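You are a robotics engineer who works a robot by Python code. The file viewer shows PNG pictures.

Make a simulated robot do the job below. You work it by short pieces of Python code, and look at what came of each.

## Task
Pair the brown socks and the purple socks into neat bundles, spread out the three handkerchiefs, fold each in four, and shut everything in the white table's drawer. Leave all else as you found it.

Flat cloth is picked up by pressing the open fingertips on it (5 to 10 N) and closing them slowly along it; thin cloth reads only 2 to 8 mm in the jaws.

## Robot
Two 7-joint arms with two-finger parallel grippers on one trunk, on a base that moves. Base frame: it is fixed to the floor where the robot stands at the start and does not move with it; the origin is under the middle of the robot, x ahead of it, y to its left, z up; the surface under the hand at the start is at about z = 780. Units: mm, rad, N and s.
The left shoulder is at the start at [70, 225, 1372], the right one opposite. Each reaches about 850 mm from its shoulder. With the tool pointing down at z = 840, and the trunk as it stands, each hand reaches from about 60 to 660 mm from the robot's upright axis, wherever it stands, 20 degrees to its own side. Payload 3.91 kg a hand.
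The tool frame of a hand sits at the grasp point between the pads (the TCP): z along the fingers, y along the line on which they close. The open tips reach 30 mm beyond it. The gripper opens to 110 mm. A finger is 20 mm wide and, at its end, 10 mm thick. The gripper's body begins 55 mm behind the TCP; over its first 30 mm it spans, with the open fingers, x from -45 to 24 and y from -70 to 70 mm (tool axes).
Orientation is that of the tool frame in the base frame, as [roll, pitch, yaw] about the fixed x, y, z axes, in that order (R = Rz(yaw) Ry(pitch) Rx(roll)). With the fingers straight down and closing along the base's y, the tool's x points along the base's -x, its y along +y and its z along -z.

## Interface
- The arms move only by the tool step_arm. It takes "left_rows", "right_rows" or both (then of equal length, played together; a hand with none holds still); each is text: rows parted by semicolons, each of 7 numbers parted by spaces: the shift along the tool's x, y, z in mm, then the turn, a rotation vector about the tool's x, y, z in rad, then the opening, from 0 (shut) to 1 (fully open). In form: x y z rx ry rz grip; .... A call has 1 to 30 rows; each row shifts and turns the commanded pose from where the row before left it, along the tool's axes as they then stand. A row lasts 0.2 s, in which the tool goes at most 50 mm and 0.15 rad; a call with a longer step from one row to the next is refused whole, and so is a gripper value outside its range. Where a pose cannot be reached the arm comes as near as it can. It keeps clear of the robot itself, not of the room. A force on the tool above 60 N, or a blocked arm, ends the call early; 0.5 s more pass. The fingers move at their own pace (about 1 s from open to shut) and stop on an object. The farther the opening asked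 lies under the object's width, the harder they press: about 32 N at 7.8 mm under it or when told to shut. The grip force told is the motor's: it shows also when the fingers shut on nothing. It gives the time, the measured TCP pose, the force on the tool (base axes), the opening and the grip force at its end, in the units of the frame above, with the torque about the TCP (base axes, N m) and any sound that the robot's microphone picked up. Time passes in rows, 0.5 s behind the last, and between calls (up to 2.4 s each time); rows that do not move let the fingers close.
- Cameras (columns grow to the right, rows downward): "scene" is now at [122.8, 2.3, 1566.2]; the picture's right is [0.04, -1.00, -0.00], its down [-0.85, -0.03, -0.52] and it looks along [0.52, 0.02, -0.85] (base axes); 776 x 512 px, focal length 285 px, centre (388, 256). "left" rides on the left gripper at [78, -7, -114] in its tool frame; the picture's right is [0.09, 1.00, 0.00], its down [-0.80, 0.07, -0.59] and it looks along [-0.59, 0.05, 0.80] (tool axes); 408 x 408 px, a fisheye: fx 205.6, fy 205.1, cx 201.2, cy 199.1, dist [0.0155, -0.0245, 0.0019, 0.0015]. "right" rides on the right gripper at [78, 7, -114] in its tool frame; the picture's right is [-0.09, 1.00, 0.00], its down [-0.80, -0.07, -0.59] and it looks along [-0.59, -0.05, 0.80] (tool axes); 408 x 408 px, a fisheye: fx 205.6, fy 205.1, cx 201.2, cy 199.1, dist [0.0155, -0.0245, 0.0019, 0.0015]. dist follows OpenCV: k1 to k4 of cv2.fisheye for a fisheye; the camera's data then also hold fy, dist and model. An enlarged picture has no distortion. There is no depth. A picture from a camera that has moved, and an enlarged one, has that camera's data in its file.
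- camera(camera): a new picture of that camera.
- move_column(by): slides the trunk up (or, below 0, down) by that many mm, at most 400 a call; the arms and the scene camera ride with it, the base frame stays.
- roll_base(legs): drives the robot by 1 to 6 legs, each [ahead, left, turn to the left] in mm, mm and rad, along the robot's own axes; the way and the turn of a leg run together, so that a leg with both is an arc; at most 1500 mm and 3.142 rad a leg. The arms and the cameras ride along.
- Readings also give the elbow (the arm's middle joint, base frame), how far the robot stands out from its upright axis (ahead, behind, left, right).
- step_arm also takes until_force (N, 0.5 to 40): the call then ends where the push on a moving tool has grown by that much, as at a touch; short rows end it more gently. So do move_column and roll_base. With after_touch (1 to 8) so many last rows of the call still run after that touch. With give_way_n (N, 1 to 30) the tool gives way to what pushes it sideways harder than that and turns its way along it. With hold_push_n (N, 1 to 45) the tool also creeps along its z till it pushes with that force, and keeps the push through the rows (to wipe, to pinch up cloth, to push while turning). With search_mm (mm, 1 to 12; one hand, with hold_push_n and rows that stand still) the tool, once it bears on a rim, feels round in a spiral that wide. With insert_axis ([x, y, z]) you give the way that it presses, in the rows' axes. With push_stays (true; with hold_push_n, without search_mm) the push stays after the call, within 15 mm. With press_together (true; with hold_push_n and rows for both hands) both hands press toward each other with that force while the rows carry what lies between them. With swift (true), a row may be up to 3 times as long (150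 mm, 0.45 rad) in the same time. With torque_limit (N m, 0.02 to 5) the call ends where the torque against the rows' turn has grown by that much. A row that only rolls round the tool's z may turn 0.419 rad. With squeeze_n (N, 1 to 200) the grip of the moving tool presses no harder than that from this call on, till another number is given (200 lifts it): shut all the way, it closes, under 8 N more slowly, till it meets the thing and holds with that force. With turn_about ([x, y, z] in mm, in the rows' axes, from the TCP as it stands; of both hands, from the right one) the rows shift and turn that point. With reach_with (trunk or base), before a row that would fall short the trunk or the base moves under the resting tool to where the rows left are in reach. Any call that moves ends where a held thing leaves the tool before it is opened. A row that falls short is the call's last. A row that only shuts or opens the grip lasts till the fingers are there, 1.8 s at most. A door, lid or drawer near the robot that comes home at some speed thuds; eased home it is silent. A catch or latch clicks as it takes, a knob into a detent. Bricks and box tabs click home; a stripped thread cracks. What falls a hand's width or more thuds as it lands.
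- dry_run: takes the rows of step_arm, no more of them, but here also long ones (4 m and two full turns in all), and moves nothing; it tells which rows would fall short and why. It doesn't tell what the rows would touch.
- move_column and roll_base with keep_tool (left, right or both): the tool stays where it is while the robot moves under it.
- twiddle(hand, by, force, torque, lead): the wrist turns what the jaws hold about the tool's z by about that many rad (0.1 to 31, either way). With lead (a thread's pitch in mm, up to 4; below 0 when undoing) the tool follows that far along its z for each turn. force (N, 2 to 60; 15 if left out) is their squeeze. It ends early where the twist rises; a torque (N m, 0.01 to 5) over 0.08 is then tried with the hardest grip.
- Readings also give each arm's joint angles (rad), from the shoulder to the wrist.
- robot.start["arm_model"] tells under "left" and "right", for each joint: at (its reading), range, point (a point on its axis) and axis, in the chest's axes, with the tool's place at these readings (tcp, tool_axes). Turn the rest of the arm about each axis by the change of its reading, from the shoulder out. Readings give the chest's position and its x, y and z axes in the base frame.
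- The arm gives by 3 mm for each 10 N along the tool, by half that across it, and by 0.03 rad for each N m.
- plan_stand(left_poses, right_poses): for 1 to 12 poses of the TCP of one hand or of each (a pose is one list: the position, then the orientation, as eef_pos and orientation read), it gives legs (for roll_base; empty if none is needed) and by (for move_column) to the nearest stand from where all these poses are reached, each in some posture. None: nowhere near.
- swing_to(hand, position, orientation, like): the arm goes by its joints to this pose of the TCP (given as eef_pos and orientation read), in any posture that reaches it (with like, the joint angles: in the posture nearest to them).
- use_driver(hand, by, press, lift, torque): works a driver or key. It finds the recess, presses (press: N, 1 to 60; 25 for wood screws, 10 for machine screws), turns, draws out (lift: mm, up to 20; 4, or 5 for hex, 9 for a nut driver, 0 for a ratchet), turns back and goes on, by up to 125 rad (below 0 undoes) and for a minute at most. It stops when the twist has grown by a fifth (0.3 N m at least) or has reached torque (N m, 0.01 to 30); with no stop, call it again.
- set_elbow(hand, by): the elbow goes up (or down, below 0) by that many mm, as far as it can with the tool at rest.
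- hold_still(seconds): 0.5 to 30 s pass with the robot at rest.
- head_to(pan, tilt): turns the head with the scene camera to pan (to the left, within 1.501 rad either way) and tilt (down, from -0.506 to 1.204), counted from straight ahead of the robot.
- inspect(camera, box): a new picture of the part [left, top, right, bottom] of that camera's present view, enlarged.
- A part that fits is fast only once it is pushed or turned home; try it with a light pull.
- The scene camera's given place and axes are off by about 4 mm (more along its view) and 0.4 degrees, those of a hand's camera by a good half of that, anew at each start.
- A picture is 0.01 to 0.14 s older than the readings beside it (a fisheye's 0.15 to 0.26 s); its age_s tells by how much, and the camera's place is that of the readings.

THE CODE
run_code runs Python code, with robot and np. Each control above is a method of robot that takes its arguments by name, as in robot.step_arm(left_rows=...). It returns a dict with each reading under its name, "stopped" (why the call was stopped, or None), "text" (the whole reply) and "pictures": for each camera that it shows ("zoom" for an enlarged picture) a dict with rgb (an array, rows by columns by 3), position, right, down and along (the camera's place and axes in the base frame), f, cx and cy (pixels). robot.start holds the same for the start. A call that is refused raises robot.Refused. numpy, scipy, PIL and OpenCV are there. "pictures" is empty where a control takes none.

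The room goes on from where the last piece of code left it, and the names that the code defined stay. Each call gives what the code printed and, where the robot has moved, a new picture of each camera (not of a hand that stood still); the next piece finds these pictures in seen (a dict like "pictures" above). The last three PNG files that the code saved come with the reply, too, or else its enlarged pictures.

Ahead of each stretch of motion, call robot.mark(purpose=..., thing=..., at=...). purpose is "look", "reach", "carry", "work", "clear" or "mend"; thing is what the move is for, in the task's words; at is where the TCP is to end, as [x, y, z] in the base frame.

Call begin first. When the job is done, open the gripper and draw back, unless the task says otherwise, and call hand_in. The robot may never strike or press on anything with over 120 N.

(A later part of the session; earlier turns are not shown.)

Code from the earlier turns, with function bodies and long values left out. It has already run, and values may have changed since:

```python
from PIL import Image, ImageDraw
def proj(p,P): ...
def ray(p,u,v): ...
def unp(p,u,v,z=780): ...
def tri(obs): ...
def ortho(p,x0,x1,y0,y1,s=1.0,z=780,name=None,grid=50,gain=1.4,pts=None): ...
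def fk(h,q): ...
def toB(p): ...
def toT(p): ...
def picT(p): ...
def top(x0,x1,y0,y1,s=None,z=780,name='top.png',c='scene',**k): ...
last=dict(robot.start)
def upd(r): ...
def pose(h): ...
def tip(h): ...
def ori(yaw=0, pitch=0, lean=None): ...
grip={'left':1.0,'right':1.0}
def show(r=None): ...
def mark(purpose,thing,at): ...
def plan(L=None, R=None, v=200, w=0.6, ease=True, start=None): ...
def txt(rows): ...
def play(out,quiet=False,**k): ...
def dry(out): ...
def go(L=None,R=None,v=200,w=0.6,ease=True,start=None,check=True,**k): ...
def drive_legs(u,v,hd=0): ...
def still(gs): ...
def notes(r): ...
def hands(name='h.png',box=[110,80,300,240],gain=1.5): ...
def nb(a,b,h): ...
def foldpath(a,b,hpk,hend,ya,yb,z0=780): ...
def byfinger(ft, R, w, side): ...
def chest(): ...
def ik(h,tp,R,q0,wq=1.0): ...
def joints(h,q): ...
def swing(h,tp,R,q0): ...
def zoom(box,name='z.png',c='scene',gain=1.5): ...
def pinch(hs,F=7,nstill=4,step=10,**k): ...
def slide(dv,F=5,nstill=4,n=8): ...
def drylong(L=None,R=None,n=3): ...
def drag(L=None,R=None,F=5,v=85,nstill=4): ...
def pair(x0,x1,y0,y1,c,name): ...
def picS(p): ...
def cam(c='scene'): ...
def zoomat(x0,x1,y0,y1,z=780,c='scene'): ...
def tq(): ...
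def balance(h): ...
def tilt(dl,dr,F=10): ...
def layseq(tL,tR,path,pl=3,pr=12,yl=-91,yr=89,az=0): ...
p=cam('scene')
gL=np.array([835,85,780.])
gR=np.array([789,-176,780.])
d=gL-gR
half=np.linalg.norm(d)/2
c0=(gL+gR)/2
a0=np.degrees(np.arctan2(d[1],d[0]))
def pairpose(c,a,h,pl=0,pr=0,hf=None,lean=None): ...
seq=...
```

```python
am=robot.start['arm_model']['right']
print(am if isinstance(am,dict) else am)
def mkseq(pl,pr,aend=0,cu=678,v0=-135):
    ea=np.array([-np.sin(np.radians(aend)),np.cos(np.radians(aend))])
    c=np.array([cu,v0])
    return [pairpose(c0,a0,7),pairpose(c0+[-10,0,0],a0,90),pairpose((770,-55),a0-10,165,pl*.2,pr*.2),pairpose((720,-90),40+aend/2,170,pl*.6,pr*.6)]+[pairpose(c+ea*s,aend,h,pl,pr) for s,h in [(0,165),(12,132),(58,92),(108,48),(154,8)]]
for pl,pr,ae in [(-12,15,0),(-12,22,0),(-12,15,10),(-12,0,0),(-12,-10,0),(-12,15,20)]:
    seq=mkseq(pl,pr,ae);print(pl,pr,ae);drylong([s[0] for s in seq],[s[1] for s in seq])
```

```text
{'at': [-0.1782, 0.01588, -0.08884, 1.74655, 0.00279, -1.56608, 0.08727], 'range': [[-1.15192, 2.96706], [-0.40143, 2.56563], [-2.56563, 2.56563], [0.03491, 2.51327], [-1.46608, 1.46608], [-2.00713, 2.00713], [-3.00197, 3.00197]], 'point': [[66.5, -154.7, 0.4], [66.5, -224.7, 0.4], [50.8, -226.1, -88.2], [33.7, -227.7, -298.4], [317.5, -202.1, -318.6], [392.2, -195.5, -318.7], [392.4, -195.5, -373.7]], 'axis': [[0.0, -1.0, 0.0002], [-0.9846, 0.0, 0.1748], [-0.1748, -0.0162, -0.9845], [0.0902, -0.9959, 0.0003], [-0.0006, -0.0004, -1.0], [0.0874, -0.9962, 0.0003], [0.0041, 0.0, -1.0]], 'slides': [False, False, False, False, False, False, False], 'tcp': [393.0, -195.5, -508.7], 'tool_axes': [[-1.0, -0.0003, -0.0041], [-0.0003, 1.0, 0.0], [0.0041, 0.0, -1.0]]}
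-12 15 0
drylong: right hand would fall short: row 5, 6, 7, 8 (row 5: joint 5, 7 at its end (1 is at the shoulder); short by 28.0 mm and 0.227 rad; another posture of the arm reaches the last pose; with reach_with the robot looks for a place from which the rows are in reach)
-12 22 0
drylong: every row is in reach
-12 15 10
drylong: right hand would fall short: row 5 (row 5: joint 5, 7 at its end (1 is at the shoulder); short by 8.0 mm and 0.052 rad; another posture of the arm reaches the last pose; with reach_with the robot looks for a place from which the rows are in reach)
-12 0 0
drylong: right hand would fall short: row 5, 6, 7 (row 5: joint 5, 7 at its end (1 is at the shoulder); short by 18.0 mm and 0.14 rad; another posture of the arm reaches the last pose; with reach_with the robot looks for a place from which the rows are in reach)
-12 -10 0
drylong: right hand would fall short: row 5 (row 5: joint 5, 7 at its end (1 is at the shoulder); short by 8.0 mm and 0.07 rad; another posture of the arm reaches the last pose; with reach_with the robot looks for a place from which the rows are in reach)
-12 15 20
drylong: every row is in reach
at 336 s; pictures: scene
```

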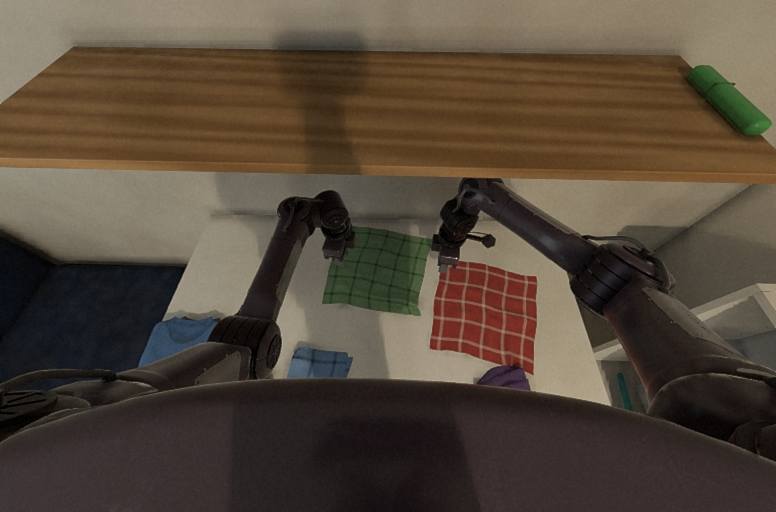

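```python
for pl,pr,ae,cu,v0 in [(-14,22,0,678,-172),(-14,22,5,678,-172),(-14,15,12,678,-172),(-14,10,15,680,-172),(-14,6,20,685,-172),(-14,-12,10,685,-172)]:
    seq=mkseq(pl,pr,ae,cu,v0);print(pl,pr,ae)
    out=plan([s[0] for s in seq],[s[1] for s in seq],v=190)
    t=robot.dry_run(**{h+'_rows':txt(rows[:30]) for h,rows in out.items()})['text'];print(len(out['left']),t[:300])
```

```text
-14 22 0
25 every row is in reach
-14 22 5
24 every row is in reach
-14 15 12
23 every row is in reach
-14 10 15
23 every row is in reach
-14 6 20
22 every row is in reach
-14 -12 10
23 every row is in reach
at 336 s; pictures: scene
```

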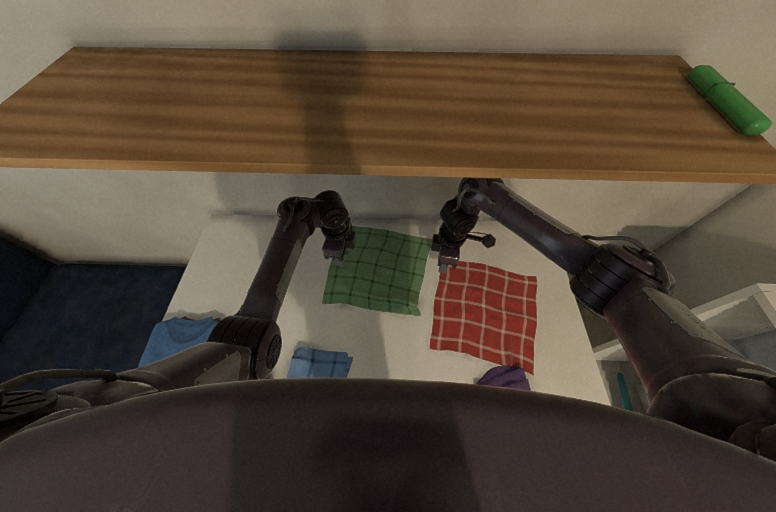

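```python
for pl,pr,ae,cu,v0 in [(-14,10,5,678,-172),(-14,10,0,678,-172),(-12,14,5,678,-172)]:
    seq=mkseq(pl,pr,ae,cu,v0);print(pl,pr,ae)
    out=plan([s[0] for s in seq],[s[1] for s in seq],v=190)
    t=robot.dry_run(**{h+'_rows':txt(rows[:30]) for h,rows in out.items()})['text'];print(len(out['left']),t[:300])
mark('reach','green handkerchief',(835,85,782))
l,r_=pairpose(c0,a0,7)
go(L=[(l[0]+[-6,-6,22],l[1],30),(l[0],l[1],30)],R=[(r_[0]+[0,-10,22],r_[1],30),(r_[0],r_[1],30)],v=[150,80])
mark('work','green handkerchief',(835,85,780))
pinch(['left','right'],7)
print(tip('left'),tip('right'))
hands()
```

```text
-14 10 5
24 every row is in reach
-14 10 0
25 right hand would fall short: row 18 (row 18: joint 5, 7 at its end (1 is at the shoulder); short by 6.0 mm and 0.105 rad; another posture of the arm reaches the last pose; with reach_with the robot looks for a place from which the rows are in reach)
-12 14 5
24 right hand would fall short: row 17 (row 17: joint 5, 7 at its end (1 is at the shoulder); short by 3.0 mm and 0.035 rad; another posture of the arm reaches the last pose; with reach_with the robot looks for a place from which the rows are in reach)
[835.9  84.7 781.2] [ 789.3 -173.9  781.3]
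at 342 s; pictures: scene, right, left, h.png
```

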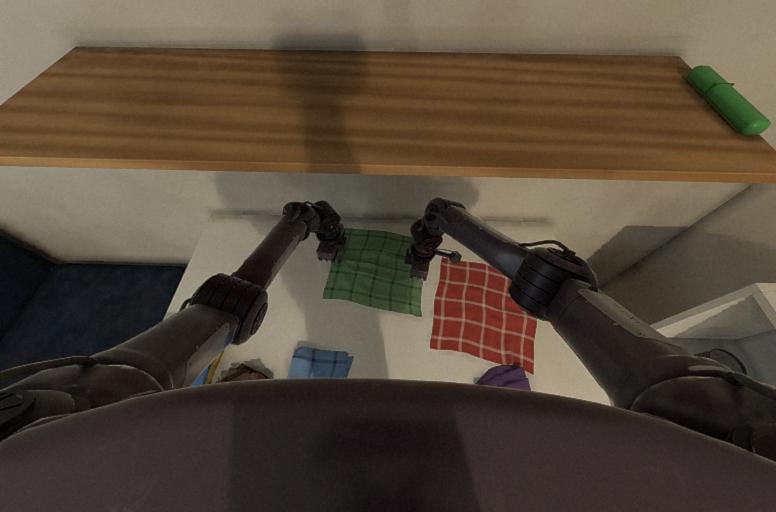

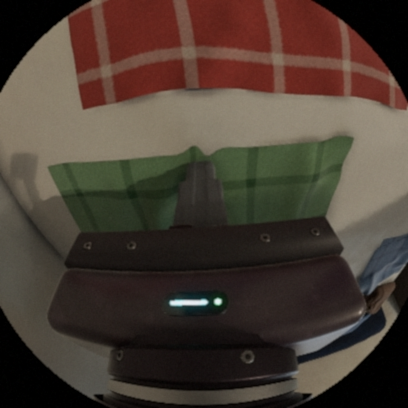

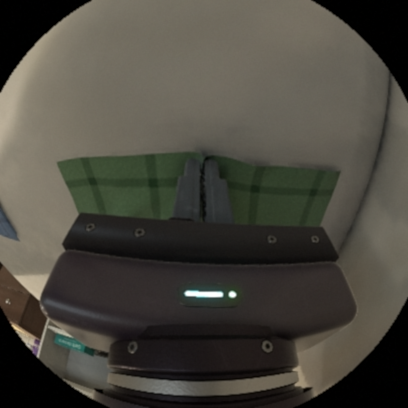

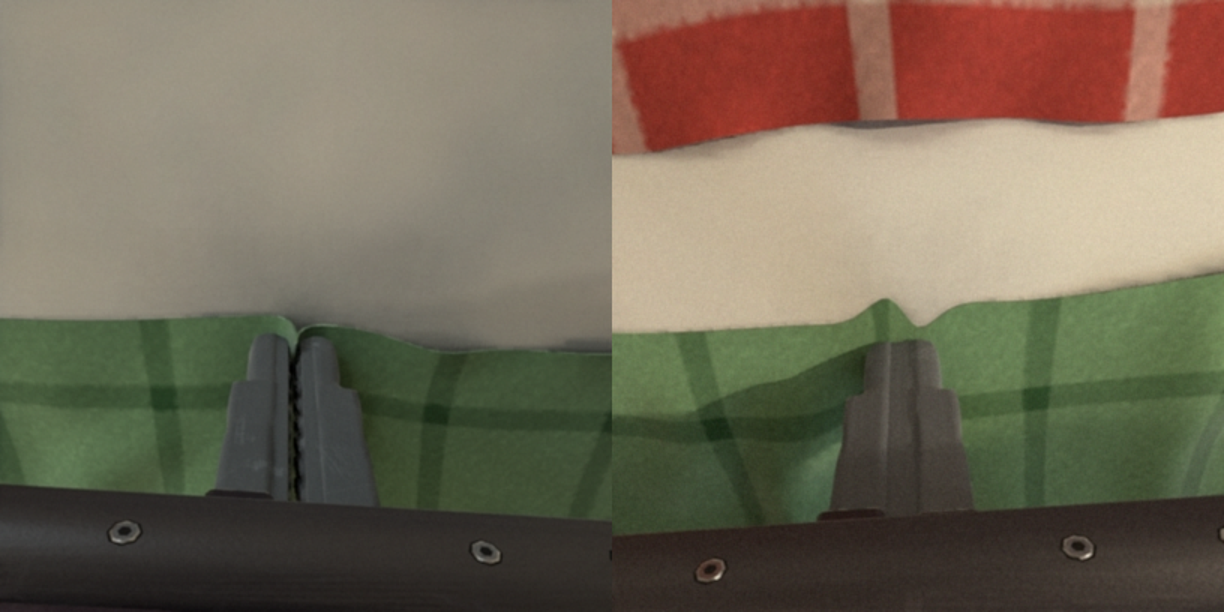

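```python
print(last['text'])
print(balance('left'),balance('right'))
zoom([170,130,240,200],'z.png','right',2.0)
```

```text
t: 342.1
left_eef_pos: [822.0, 173.2, 811.2]
left_orientation: [3.136, -0.002, 1.501]
left_contact_force: [-0.4, 0.1, 8.4]
left_mean force: [0.4, 0.31, 5.75]
left_wrist_torque: [-0.05, 0.3, -0.04]
left_grip_width: 1.9
left_finger_force: 32.2
left_joint angles: [0.672, 0.12, -0.349, 0.597, -0.719, -1.101, -0.871]
left_elbow: [507.0, 211.0, 1149.0]
right_eef_pos: [803.2, -88.9, 811.3]
right_orientation: [-3.138, 0.002, -1.634]
right_contact_force: [1.2, 3.7, 3.5]
right_mean force: [0.45, 2.53, 5.92]
right_wrist_torque: [-0.18, 0.22, -0.02]
right_grip_width: 0.0
right_finger_force: 25.2
right_joint angles: [0.915, 0.072, -1.276, 0.59, -1.082, -0.517, 0.449]
right_elbow: [597.0, -264.0, 1193.0]
left joints allow a turn about the tool's z of: [2.618, -5.934]
right joints allow a turn about the tool's z of: [4.189, -4.363]
trunk travel left (down, up): [-867.0, 73.0]
robot x, y, heading: [265.2, -68.2, 0.099]
stands out: [640.0, 260.0, 320.0, 300.0]
chest position: [268.1, -69.1, 1371.3]
chest axes: [[0.9948, 0.102, -0.003], [-0.102, 0.9948, -0.0002], [0.003, 0.0006, 1.0]]
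head pan, tilt: [0.04, 1.023]
-33.91242766584086 68.05578363093669
at 342 s; pictures: z.png
```

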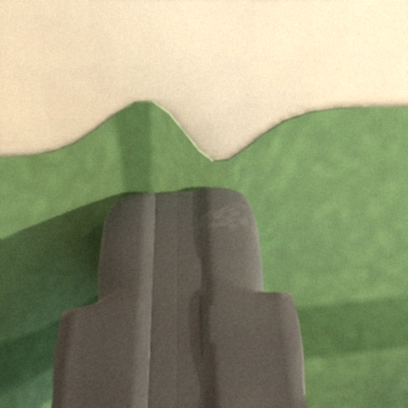

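```python
mark('mend','green handkerchief',(790,-172,780))
Rr=ori(a0,0)
go(R=[(tip('right')+[0,0,7],Rr,2),((790,-172,788),Rr,40)],v=40)
upd(robot.step_arm(right_rows=still([grip['right']]*1)))
p=zoom([130,110,280,220],'z.png','right',1.8)
print(tip('right'),last['right_grip_width'],last['right_contact_force'],last['right_wrist_torque'],pose('right')[1].round(3))
```

```text
[ 789.1 -173.2  785.5] 40.0 [1.6, 0.9, 0.7] [-0.09, 0.19, 0.03] [[-0.2 -1.  -0. ]
 [-1.   0.2  0. ]
 [ 0.   0.  -1. ]]
at 344 s; pictures: scene, right, z.png
```

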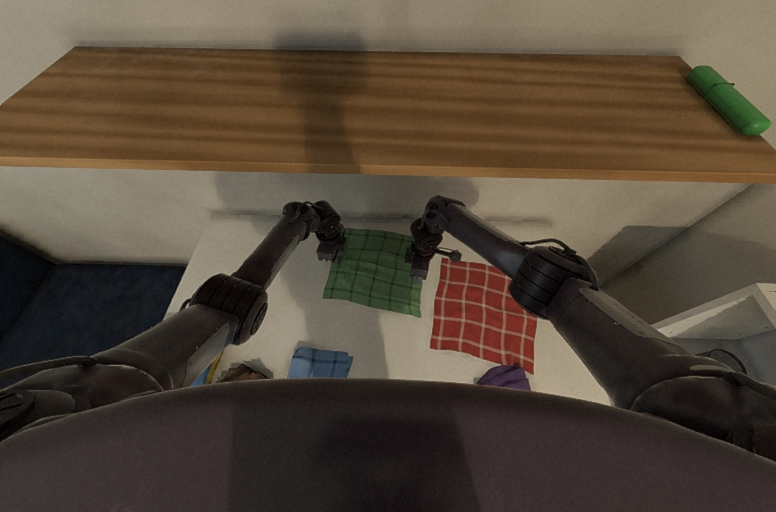

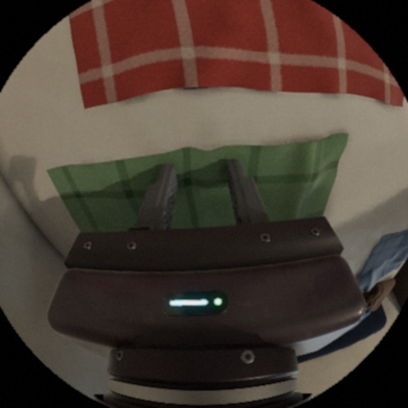

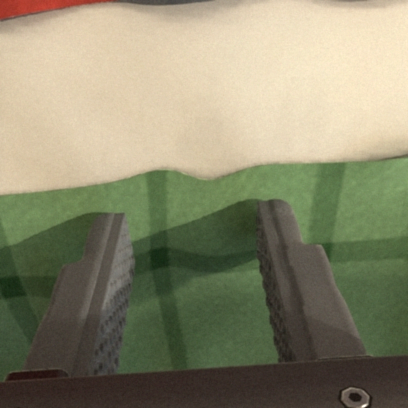

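```python
go(R=[((793,-173,785),ori(a0,0,lean=(0.7,170)),40)],v=40)
pinch(['right'],9,nstill=3,step=9)
print(tip('left'),tip('right'),last['left_grip_width'],last['right_grip_width'])
hands()
```

```text
[835.9  84.6 781.2] [ 795.1 -173.1  781.2] 1.9 1.9
at 349 s; pictures: scene, right, h.png
```

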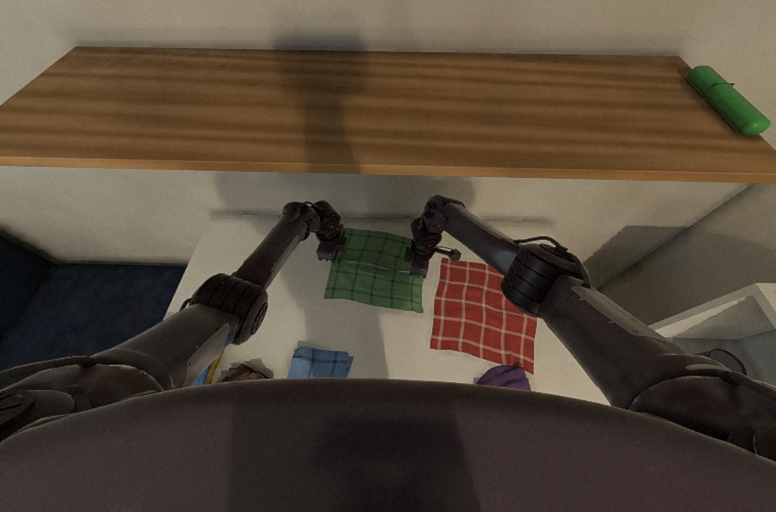

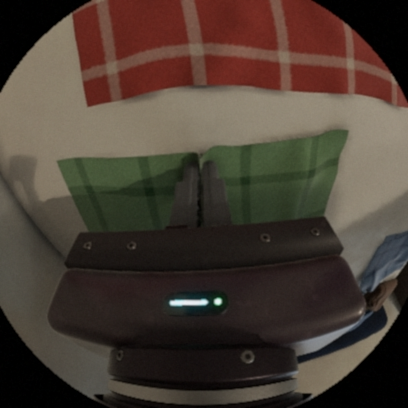

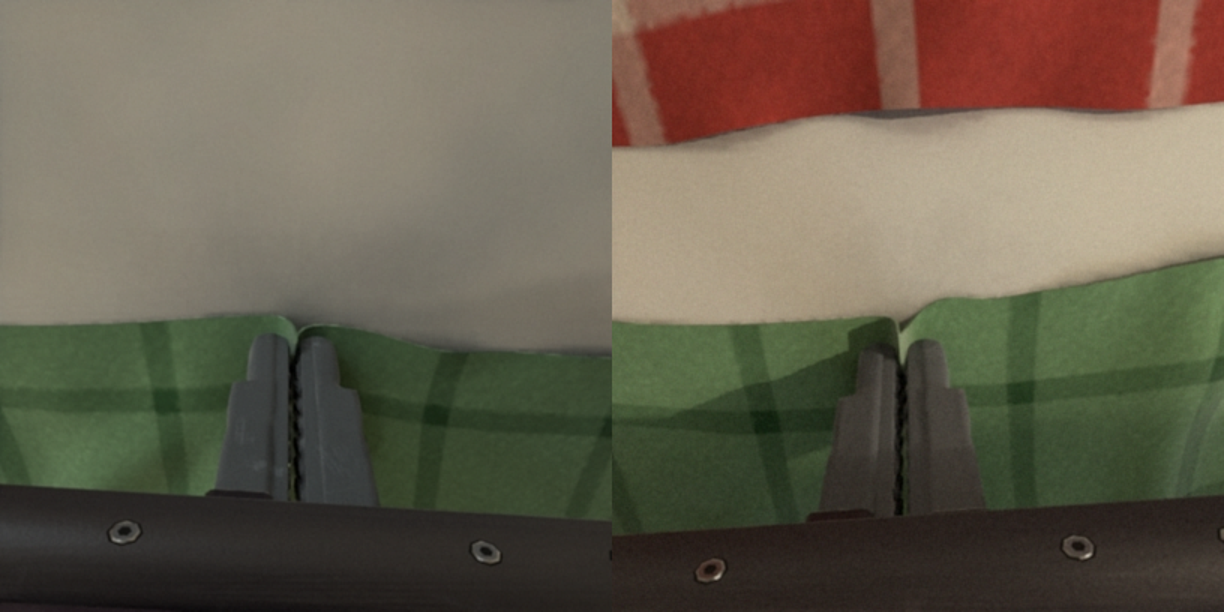

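```python
gL=tip('left');gR=tip('right');gL[2]=gR[2]=780
d=gL-gR;half=np.linalg.norm(d)/2+1;c0=(gL+gR)/2;a0=np.degrees(np.arctan2(d[1],d[0]));print(half,c0,a0)
seq=mkseq(-14,10,6,678,-172)
out=plan([s[0] for s in seq[1:]],[s[1] for s in seq[1:]],v=190);t=dry(out)
if 'every row' in t:
    mark('work','green handkerchief',seq[4][0][0])
    go([s[0] for s in seq[1:5]],[s[1] for s in seq[1:5]],v=170,w=0.55)
    print(tip('left'),tip('right'),last['left_grip_width'],last['right_grip_width'])
    zoom([290,200,490,380],'z.png',gain=1.6)
    hands(box=[60,20,340,300])
```

```text
131.4532136429105 [815.5 -44.2 780. ] 80.99430010959054
dry(22): every row is in reach
Traceback (most recent call last):
  File "code103", line 7, in <module>
    go([s[0] for s in seq[1:5]],[s[1] for s in seq[1:5]],v=170,w=0.55)
    ~~^^^^^^^^^^^^^^^^^^^^^^^^^^^^^^^^^^^^^^^^^^^^^^^^^^^^^^^^^^^^^^^^
  File "code6", line 103, in go
    if 'would fall short' in t: raise RuntimeError(t)
                                ^^^^^^^^^^^^^^^^^^^^^
RuntimeError: right hand would fall short: row 17 (row 17: joint 5, 7 at its end (1 is at the shoulder); short by 4.0 mm and 0.052 rad; another posture of the arm reaches the last pose; with reach_with the robot looks for a place from which the rows are in reach)
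at 349 s; pictures: scene
```

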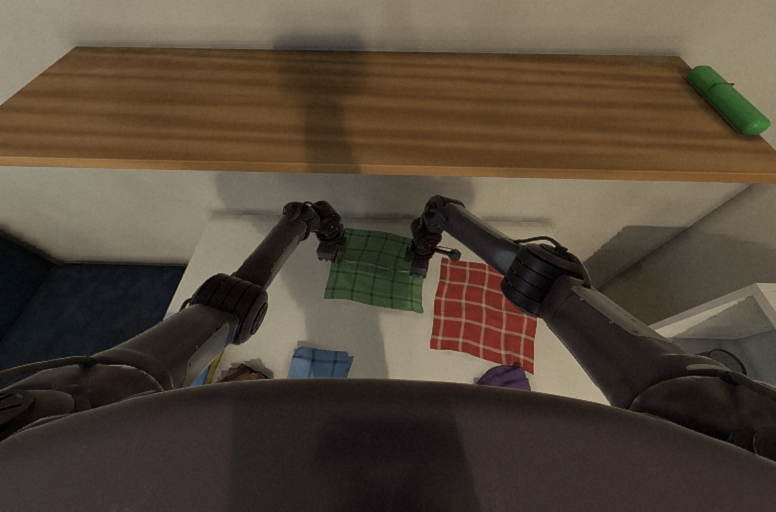

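```python
ok=None
for args in [(-14,8,12,685,-158),(-14,4,15,685,-155),(-14,0,18,688,-150)]:
    seq=mkseq(*args)
    t1=dry(plan([s[0] for s in seq[1:5]],[s[1] for s in seq[1:5]],v=170,w=0.55))
    t2=dry(plan([s[0] for s in seq[1:]],[s[1] for s in seq[1:]],v=170,w=0.55))
    if 'every row' in t1 and 'every row' in t2: ok=args;break
print(ok)
if ok:
    mark('work','green handkerchief',seq[4][0][0])
    go([s[0] for s in seq[1:5]],[s[1] for s in seq[1:5]],v=170,w=0.55)
    print(tip('left'),tip('right'),last['left_grip_width'],last['right_grip_width'])
    zoom([290,200,490,380],'z.png',gain=1.6)
    hands(box=[60,20,340,300])
```

```text
dry(16): every row is in reach
dry(23): every row is in reach
(-14, 8, 12, 685, -158)
[ 813.7 -129.9  941.2] [ 554.8 -184.8  941.8] 1.9 1.9
at 355 s; pictures: scene, right, left, z.png, h.png
```

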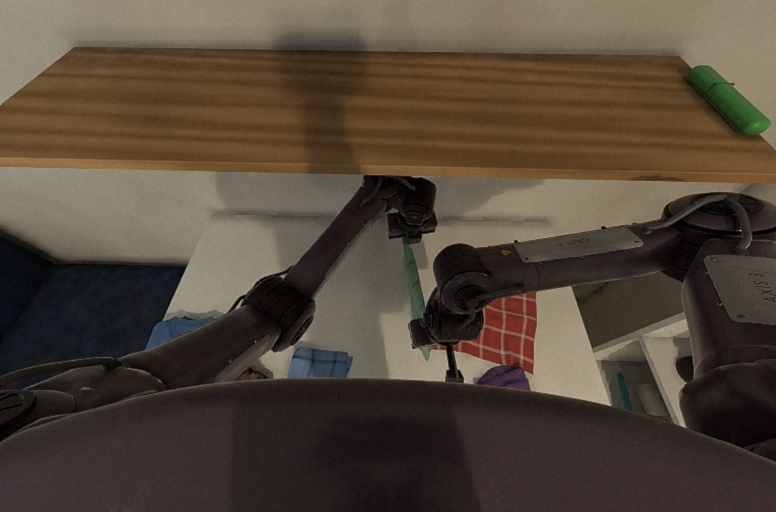

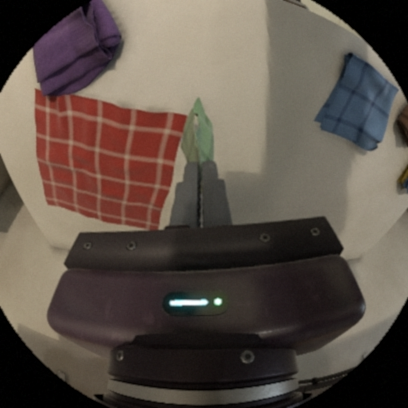

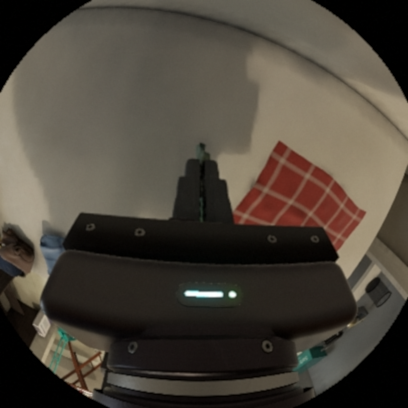

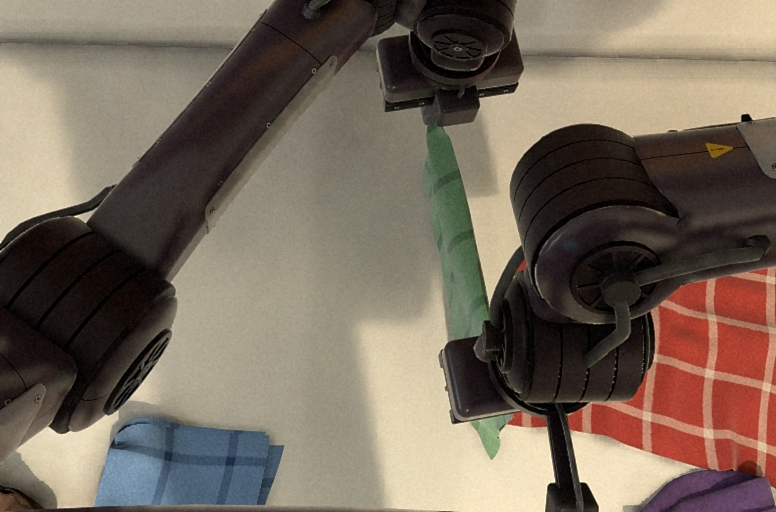

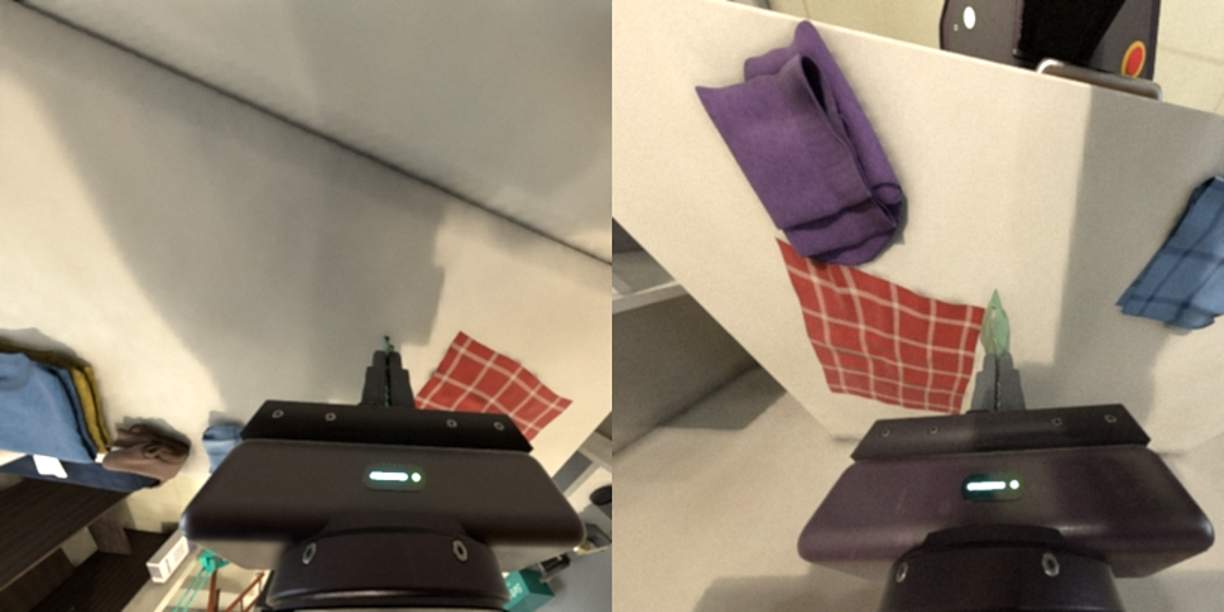

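```python
print(toT(last['right_elbow']),toT(last['left_elbow']))
ae=12;ea=np.array([-np.sin(np.radians(ae)),np.cos(np.radians(ae))]);cc=np.array([685,-158])
mark('work','green handkerchief',seq[-1][0][0])
go([s[0] for s in seq[5:]],[s[1] for s in seq[5:]],v=150)
print(tip('left'),tip('right'),last['left_grip_width'],last['right_grip_width'])
zoom([290,200,490,380],'z.png',gain=1.6)
hands(box=[40,40,360,300])
```

```text
[ 577.7 -465.2 1297. ] [ 522.5   79.8 1149. ]
[782.1  22.  788.9] [524.4 -34.6 788.3] 1.9 1.9
at 358 s; pictures: scene, right, left, z.png, h.png
```

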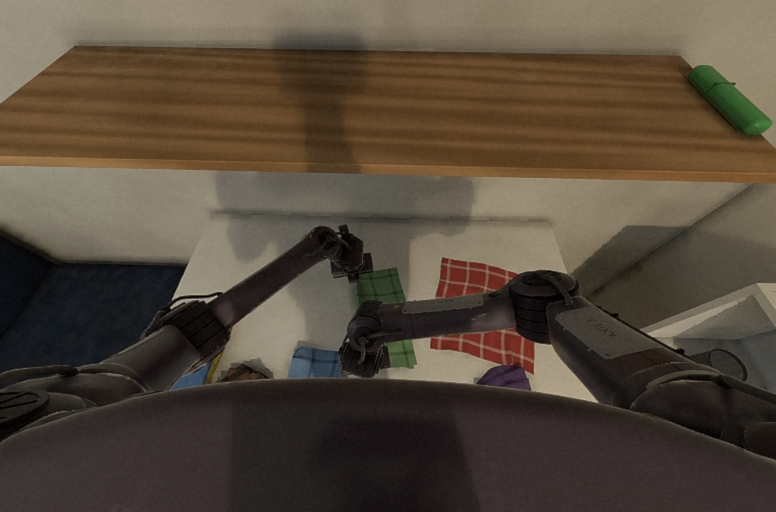

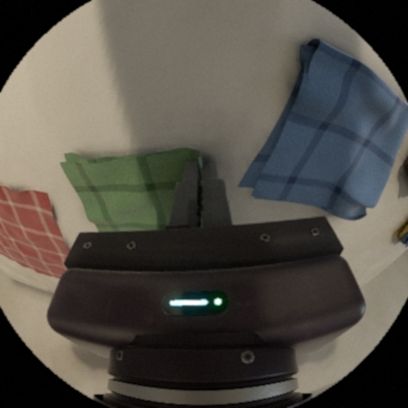

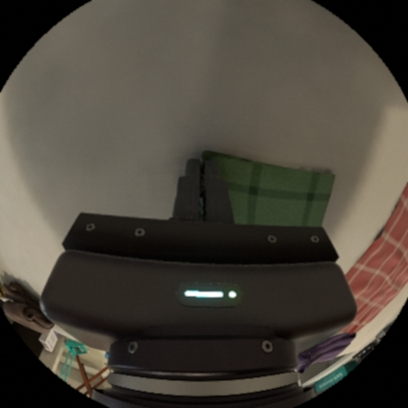

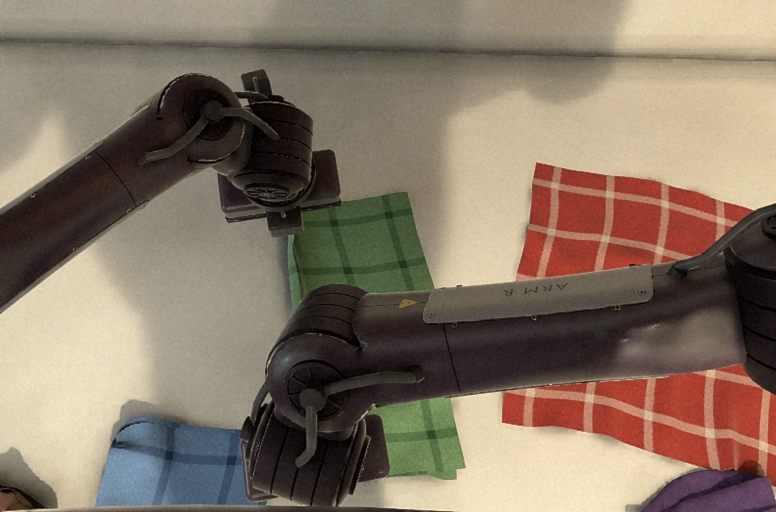

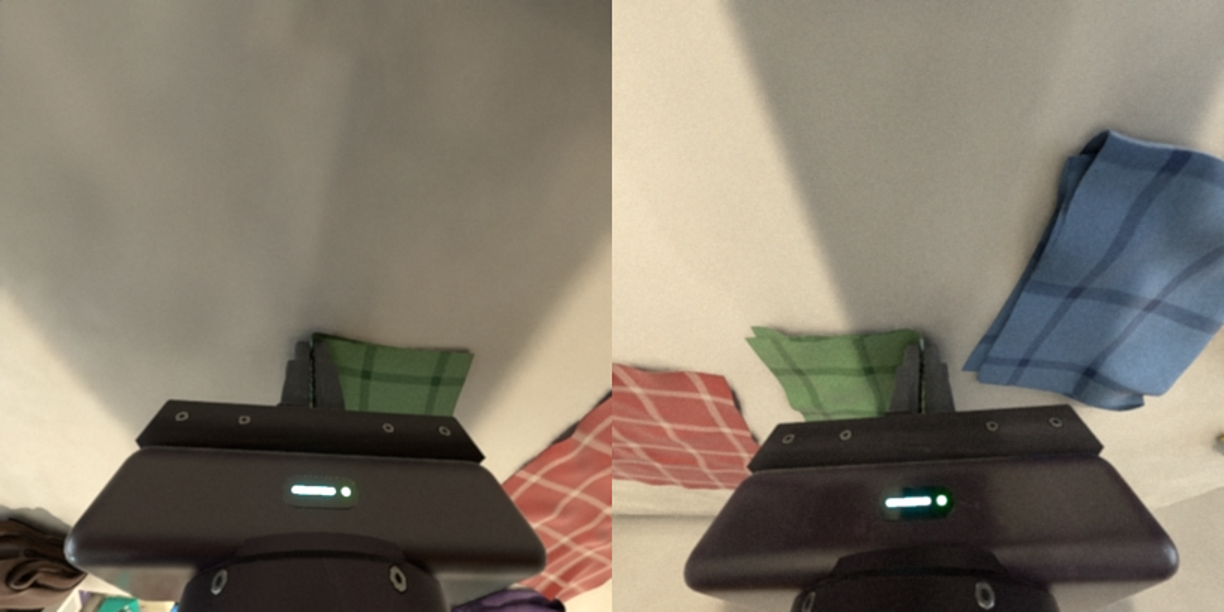

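```python
tL=tip('left');tR=tip('right');e3=np.r_[ea,0]
RL=pose('left')[1];RR=pose('right')[1]
Lw=[(tL+e3*10+[0,0,1],RL,25),(tL+e3*32+[0,0,5],RL,25),(tL+e3*42+[-5,0,45],ori(-160,-10),35),((700,65,850),ori(-115,0),50),((648,30,835),ori(-78,3),50)]
Rw=[(tR+e3*10+[0,0,2],RR,25),(tR+e3*28+[0,0,9],RR,25),(tR+e3*30+[0,0,50],ori(16,8),35),((580,-110,860),ori(55,10),50),((690,-175,840),ori(102,12),50)]
vv=[25,90,150,200,200]
t=dry(plan(Lw,Rw,v=vv,w=0.7))
if 'every row' in t:
    mark('clear','green handkerchief',Lw[2][0])
    go(Lw[:3],Rw[:3],v=vv[:3],w=0.7)
    mark('reach','green handkerchief',(657,-22,782))
    go(Lw[3:],Rw[3:],v=vv[3:],w=0.7)
    top(480,900,-300,150,name='top.png',grid=50)
    hands(box=[40,40,360,300])
```

```text
dry(18): every row is in reach
at 364 s; pictures: scene, right, left, top.png, h.png
```

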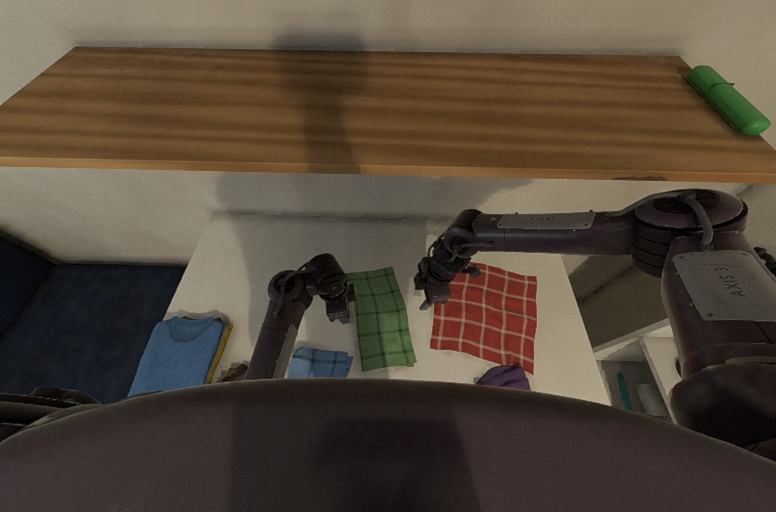

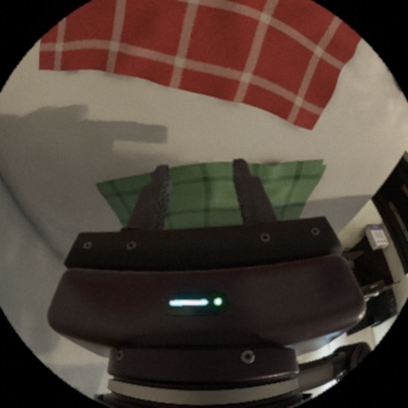

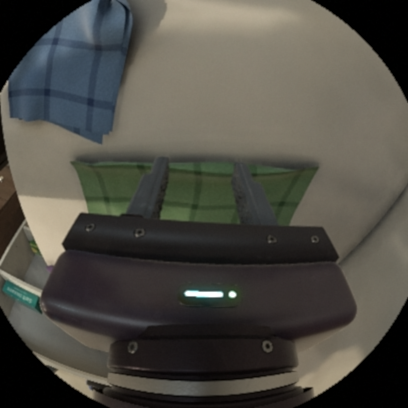

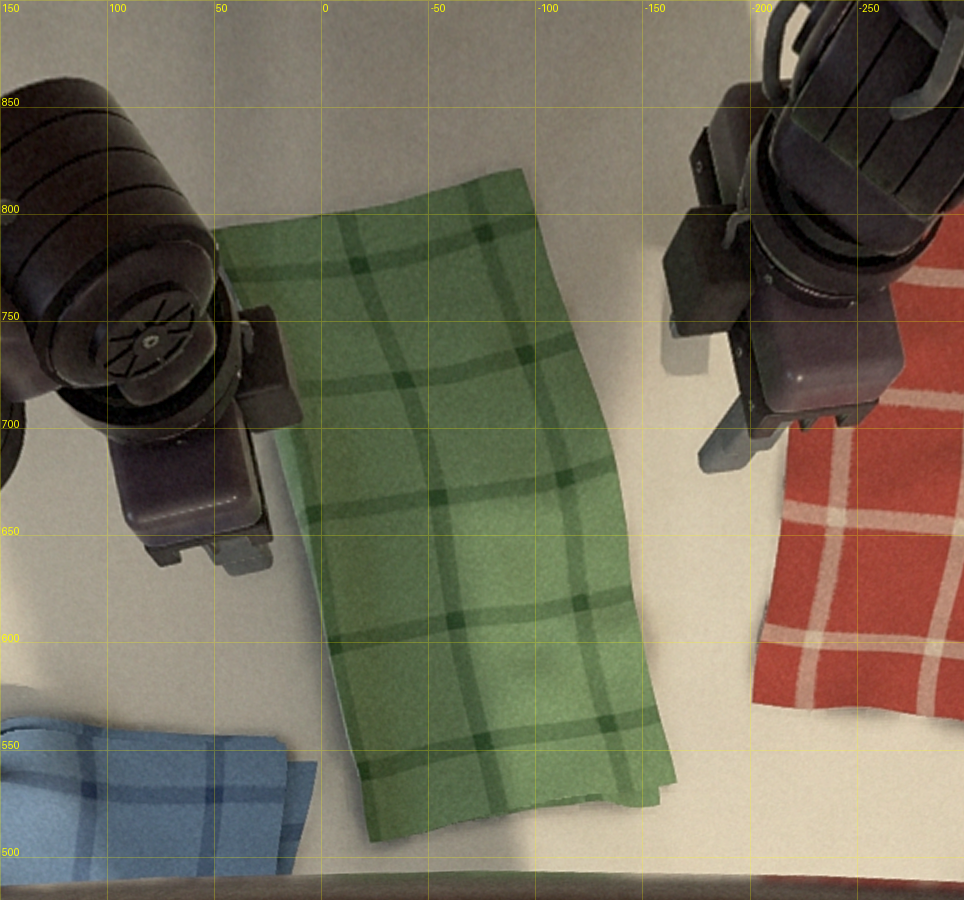

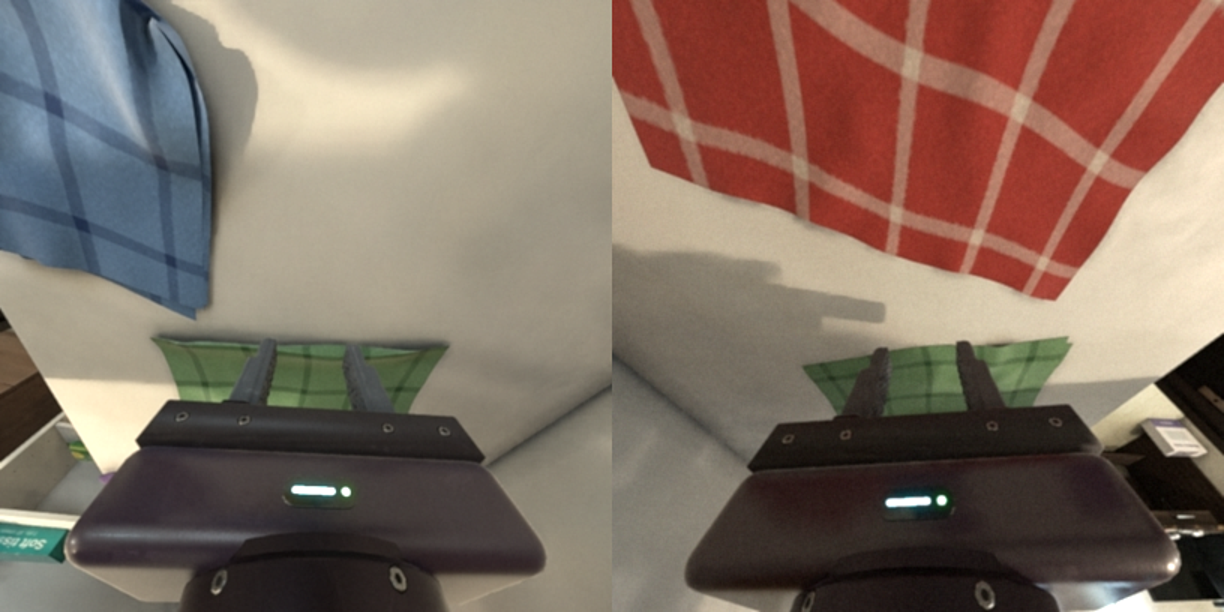

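```python
print(toT(last['right_elbow']),toT(last['left_elbow']),last['right_joint angles'])
pL=np.array([657,-9,780.]);pR=np.array([675,-121,780.])
OL=ori(-81,3,lean=(1.0,189));OR=ori(99,12,lean=(1.0,189))
path=[(-15,0,80,3),(-45,-10,150,8),(-65,-15,112,12),(-115,-15,92,14),(-170,-15,52,14),(-217,-15,12,12)]
cL=np.array([666,-4,780.]);cR=np.array([666,-126,780.])
Ls,Rs=layseq(cL,cR,path[1:],yl=-90,yr=90)
drylong([(pL+[0,0,9],OL),(pL+[-10,0,80],ori(-83,3,lean=(3,0)))]+Ls,[(pR+[0,0,9],OR),(pR+[-12,-2,80],ori(97,12,lean=(3,0)))]+Rs)
```

```text
[ 588.3 -442.2 1291. ] [ 314.3  117.2 1071. ] [1.309, 0.463, -2.037, 1.492, -0.819, -0.051, 0.792]
drylong: every row is in reach
at 364 s; pictures: scene
```

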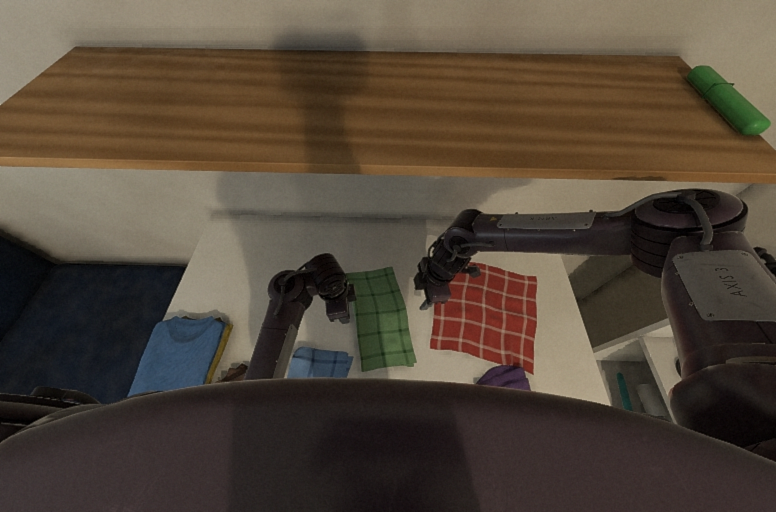

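```python
mark('reach','green handkerchief',(657,-9,782))
go(L=[(pL+[-2,8,26],OL,50),(pL+[0,0,9],OL,50)],R=[(pR+[2,-10,26],OR,50),(pR+[0,0,9],OR,50)],v=[140,70])
mark('work','green handkerchief',(657,-9,780))
pinch(['left','right'],10,nstill=4,step=9)
print(tip('left'),tip('right'),last['left_grip_width'],last['right_grip_width'])
hands()
zoom([320,240,460,380],'z.png',gain=1.6)
```

```text
[658.6 -10.2 782. ] [ 675.7 -117.9  783.4] 4.3 3.7
at 374 s; pictures: scene, right, left, h.png, z.png
```

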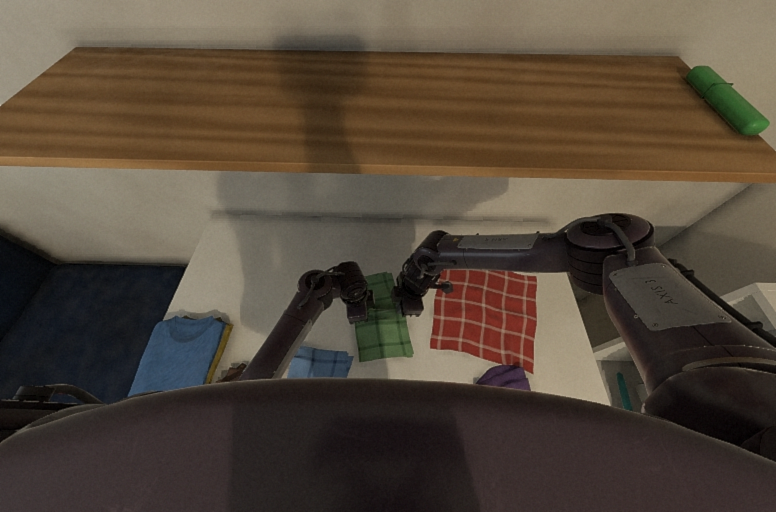

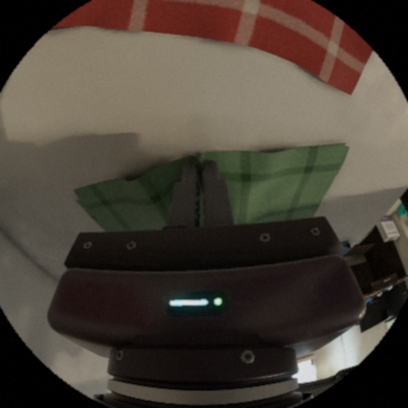

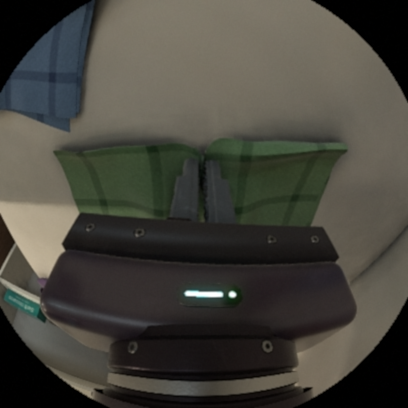

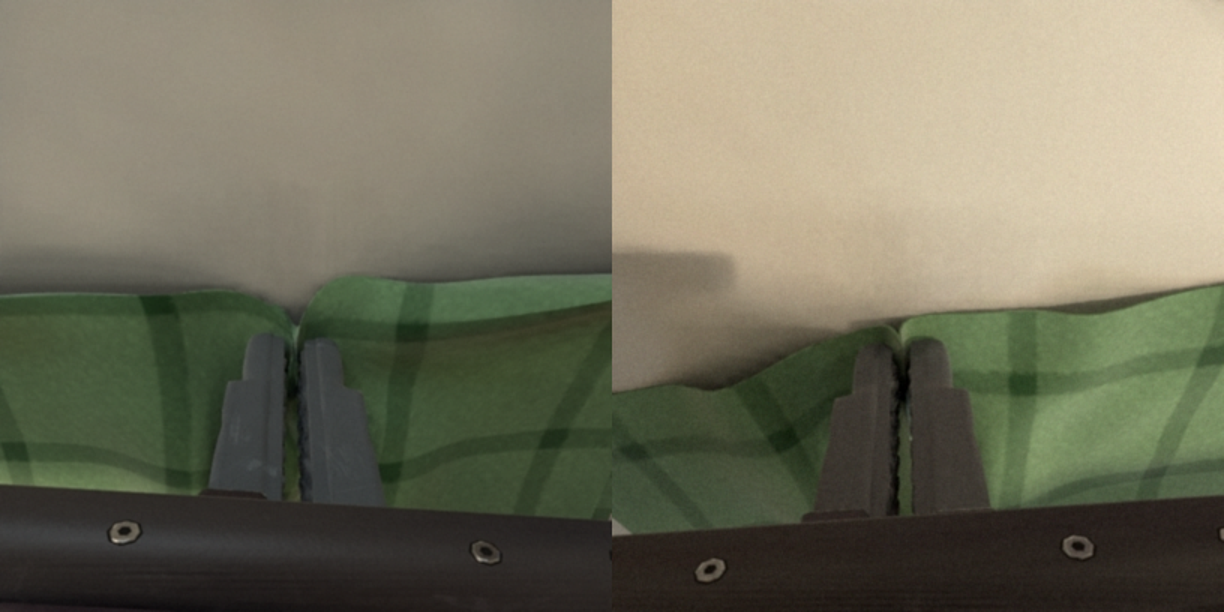

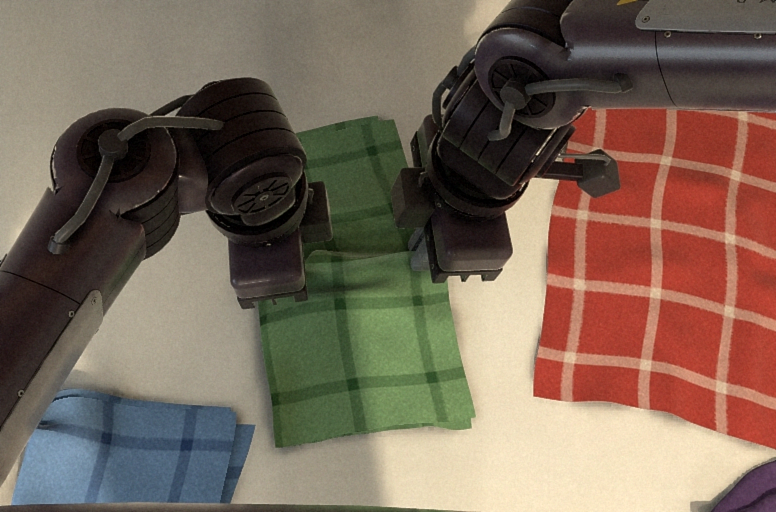

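```python
cL=np.array([666,-12,780.]);cR=np.array([666,-128,780.])
path=[(-45,-12,150,8),(-65,-15,112,12),(-115,-15,92,14),(-170,-15,52,14),(-217,-15,12,12)]
Ls,Rs=layseq(cL,cR,path,yl=-90,yr=90)
mark('work','green handkerchief',Ls[0][0])
go([(tip('left')+[-6,0,70],ori(-82,3,lean=(3,0))),Ls[0]],[(tip('right')+[-8,-5,70],ori(98,12,lean=(3,0))),Rs[0]],v=140)
print(tip('left'),tip('right'),last['left_grip_width'],last['right_grip_width'])
hands(box=[90,40,310,260])
zoom([320,240,460,380],'z.png',gain=1.6)
```

```text
[621.1 -23.8 925.7] [ 620.7 -139.7  928. ] 1.9 1.9
at 377 s; pictures: scene, right, left, h.png, z.png
```

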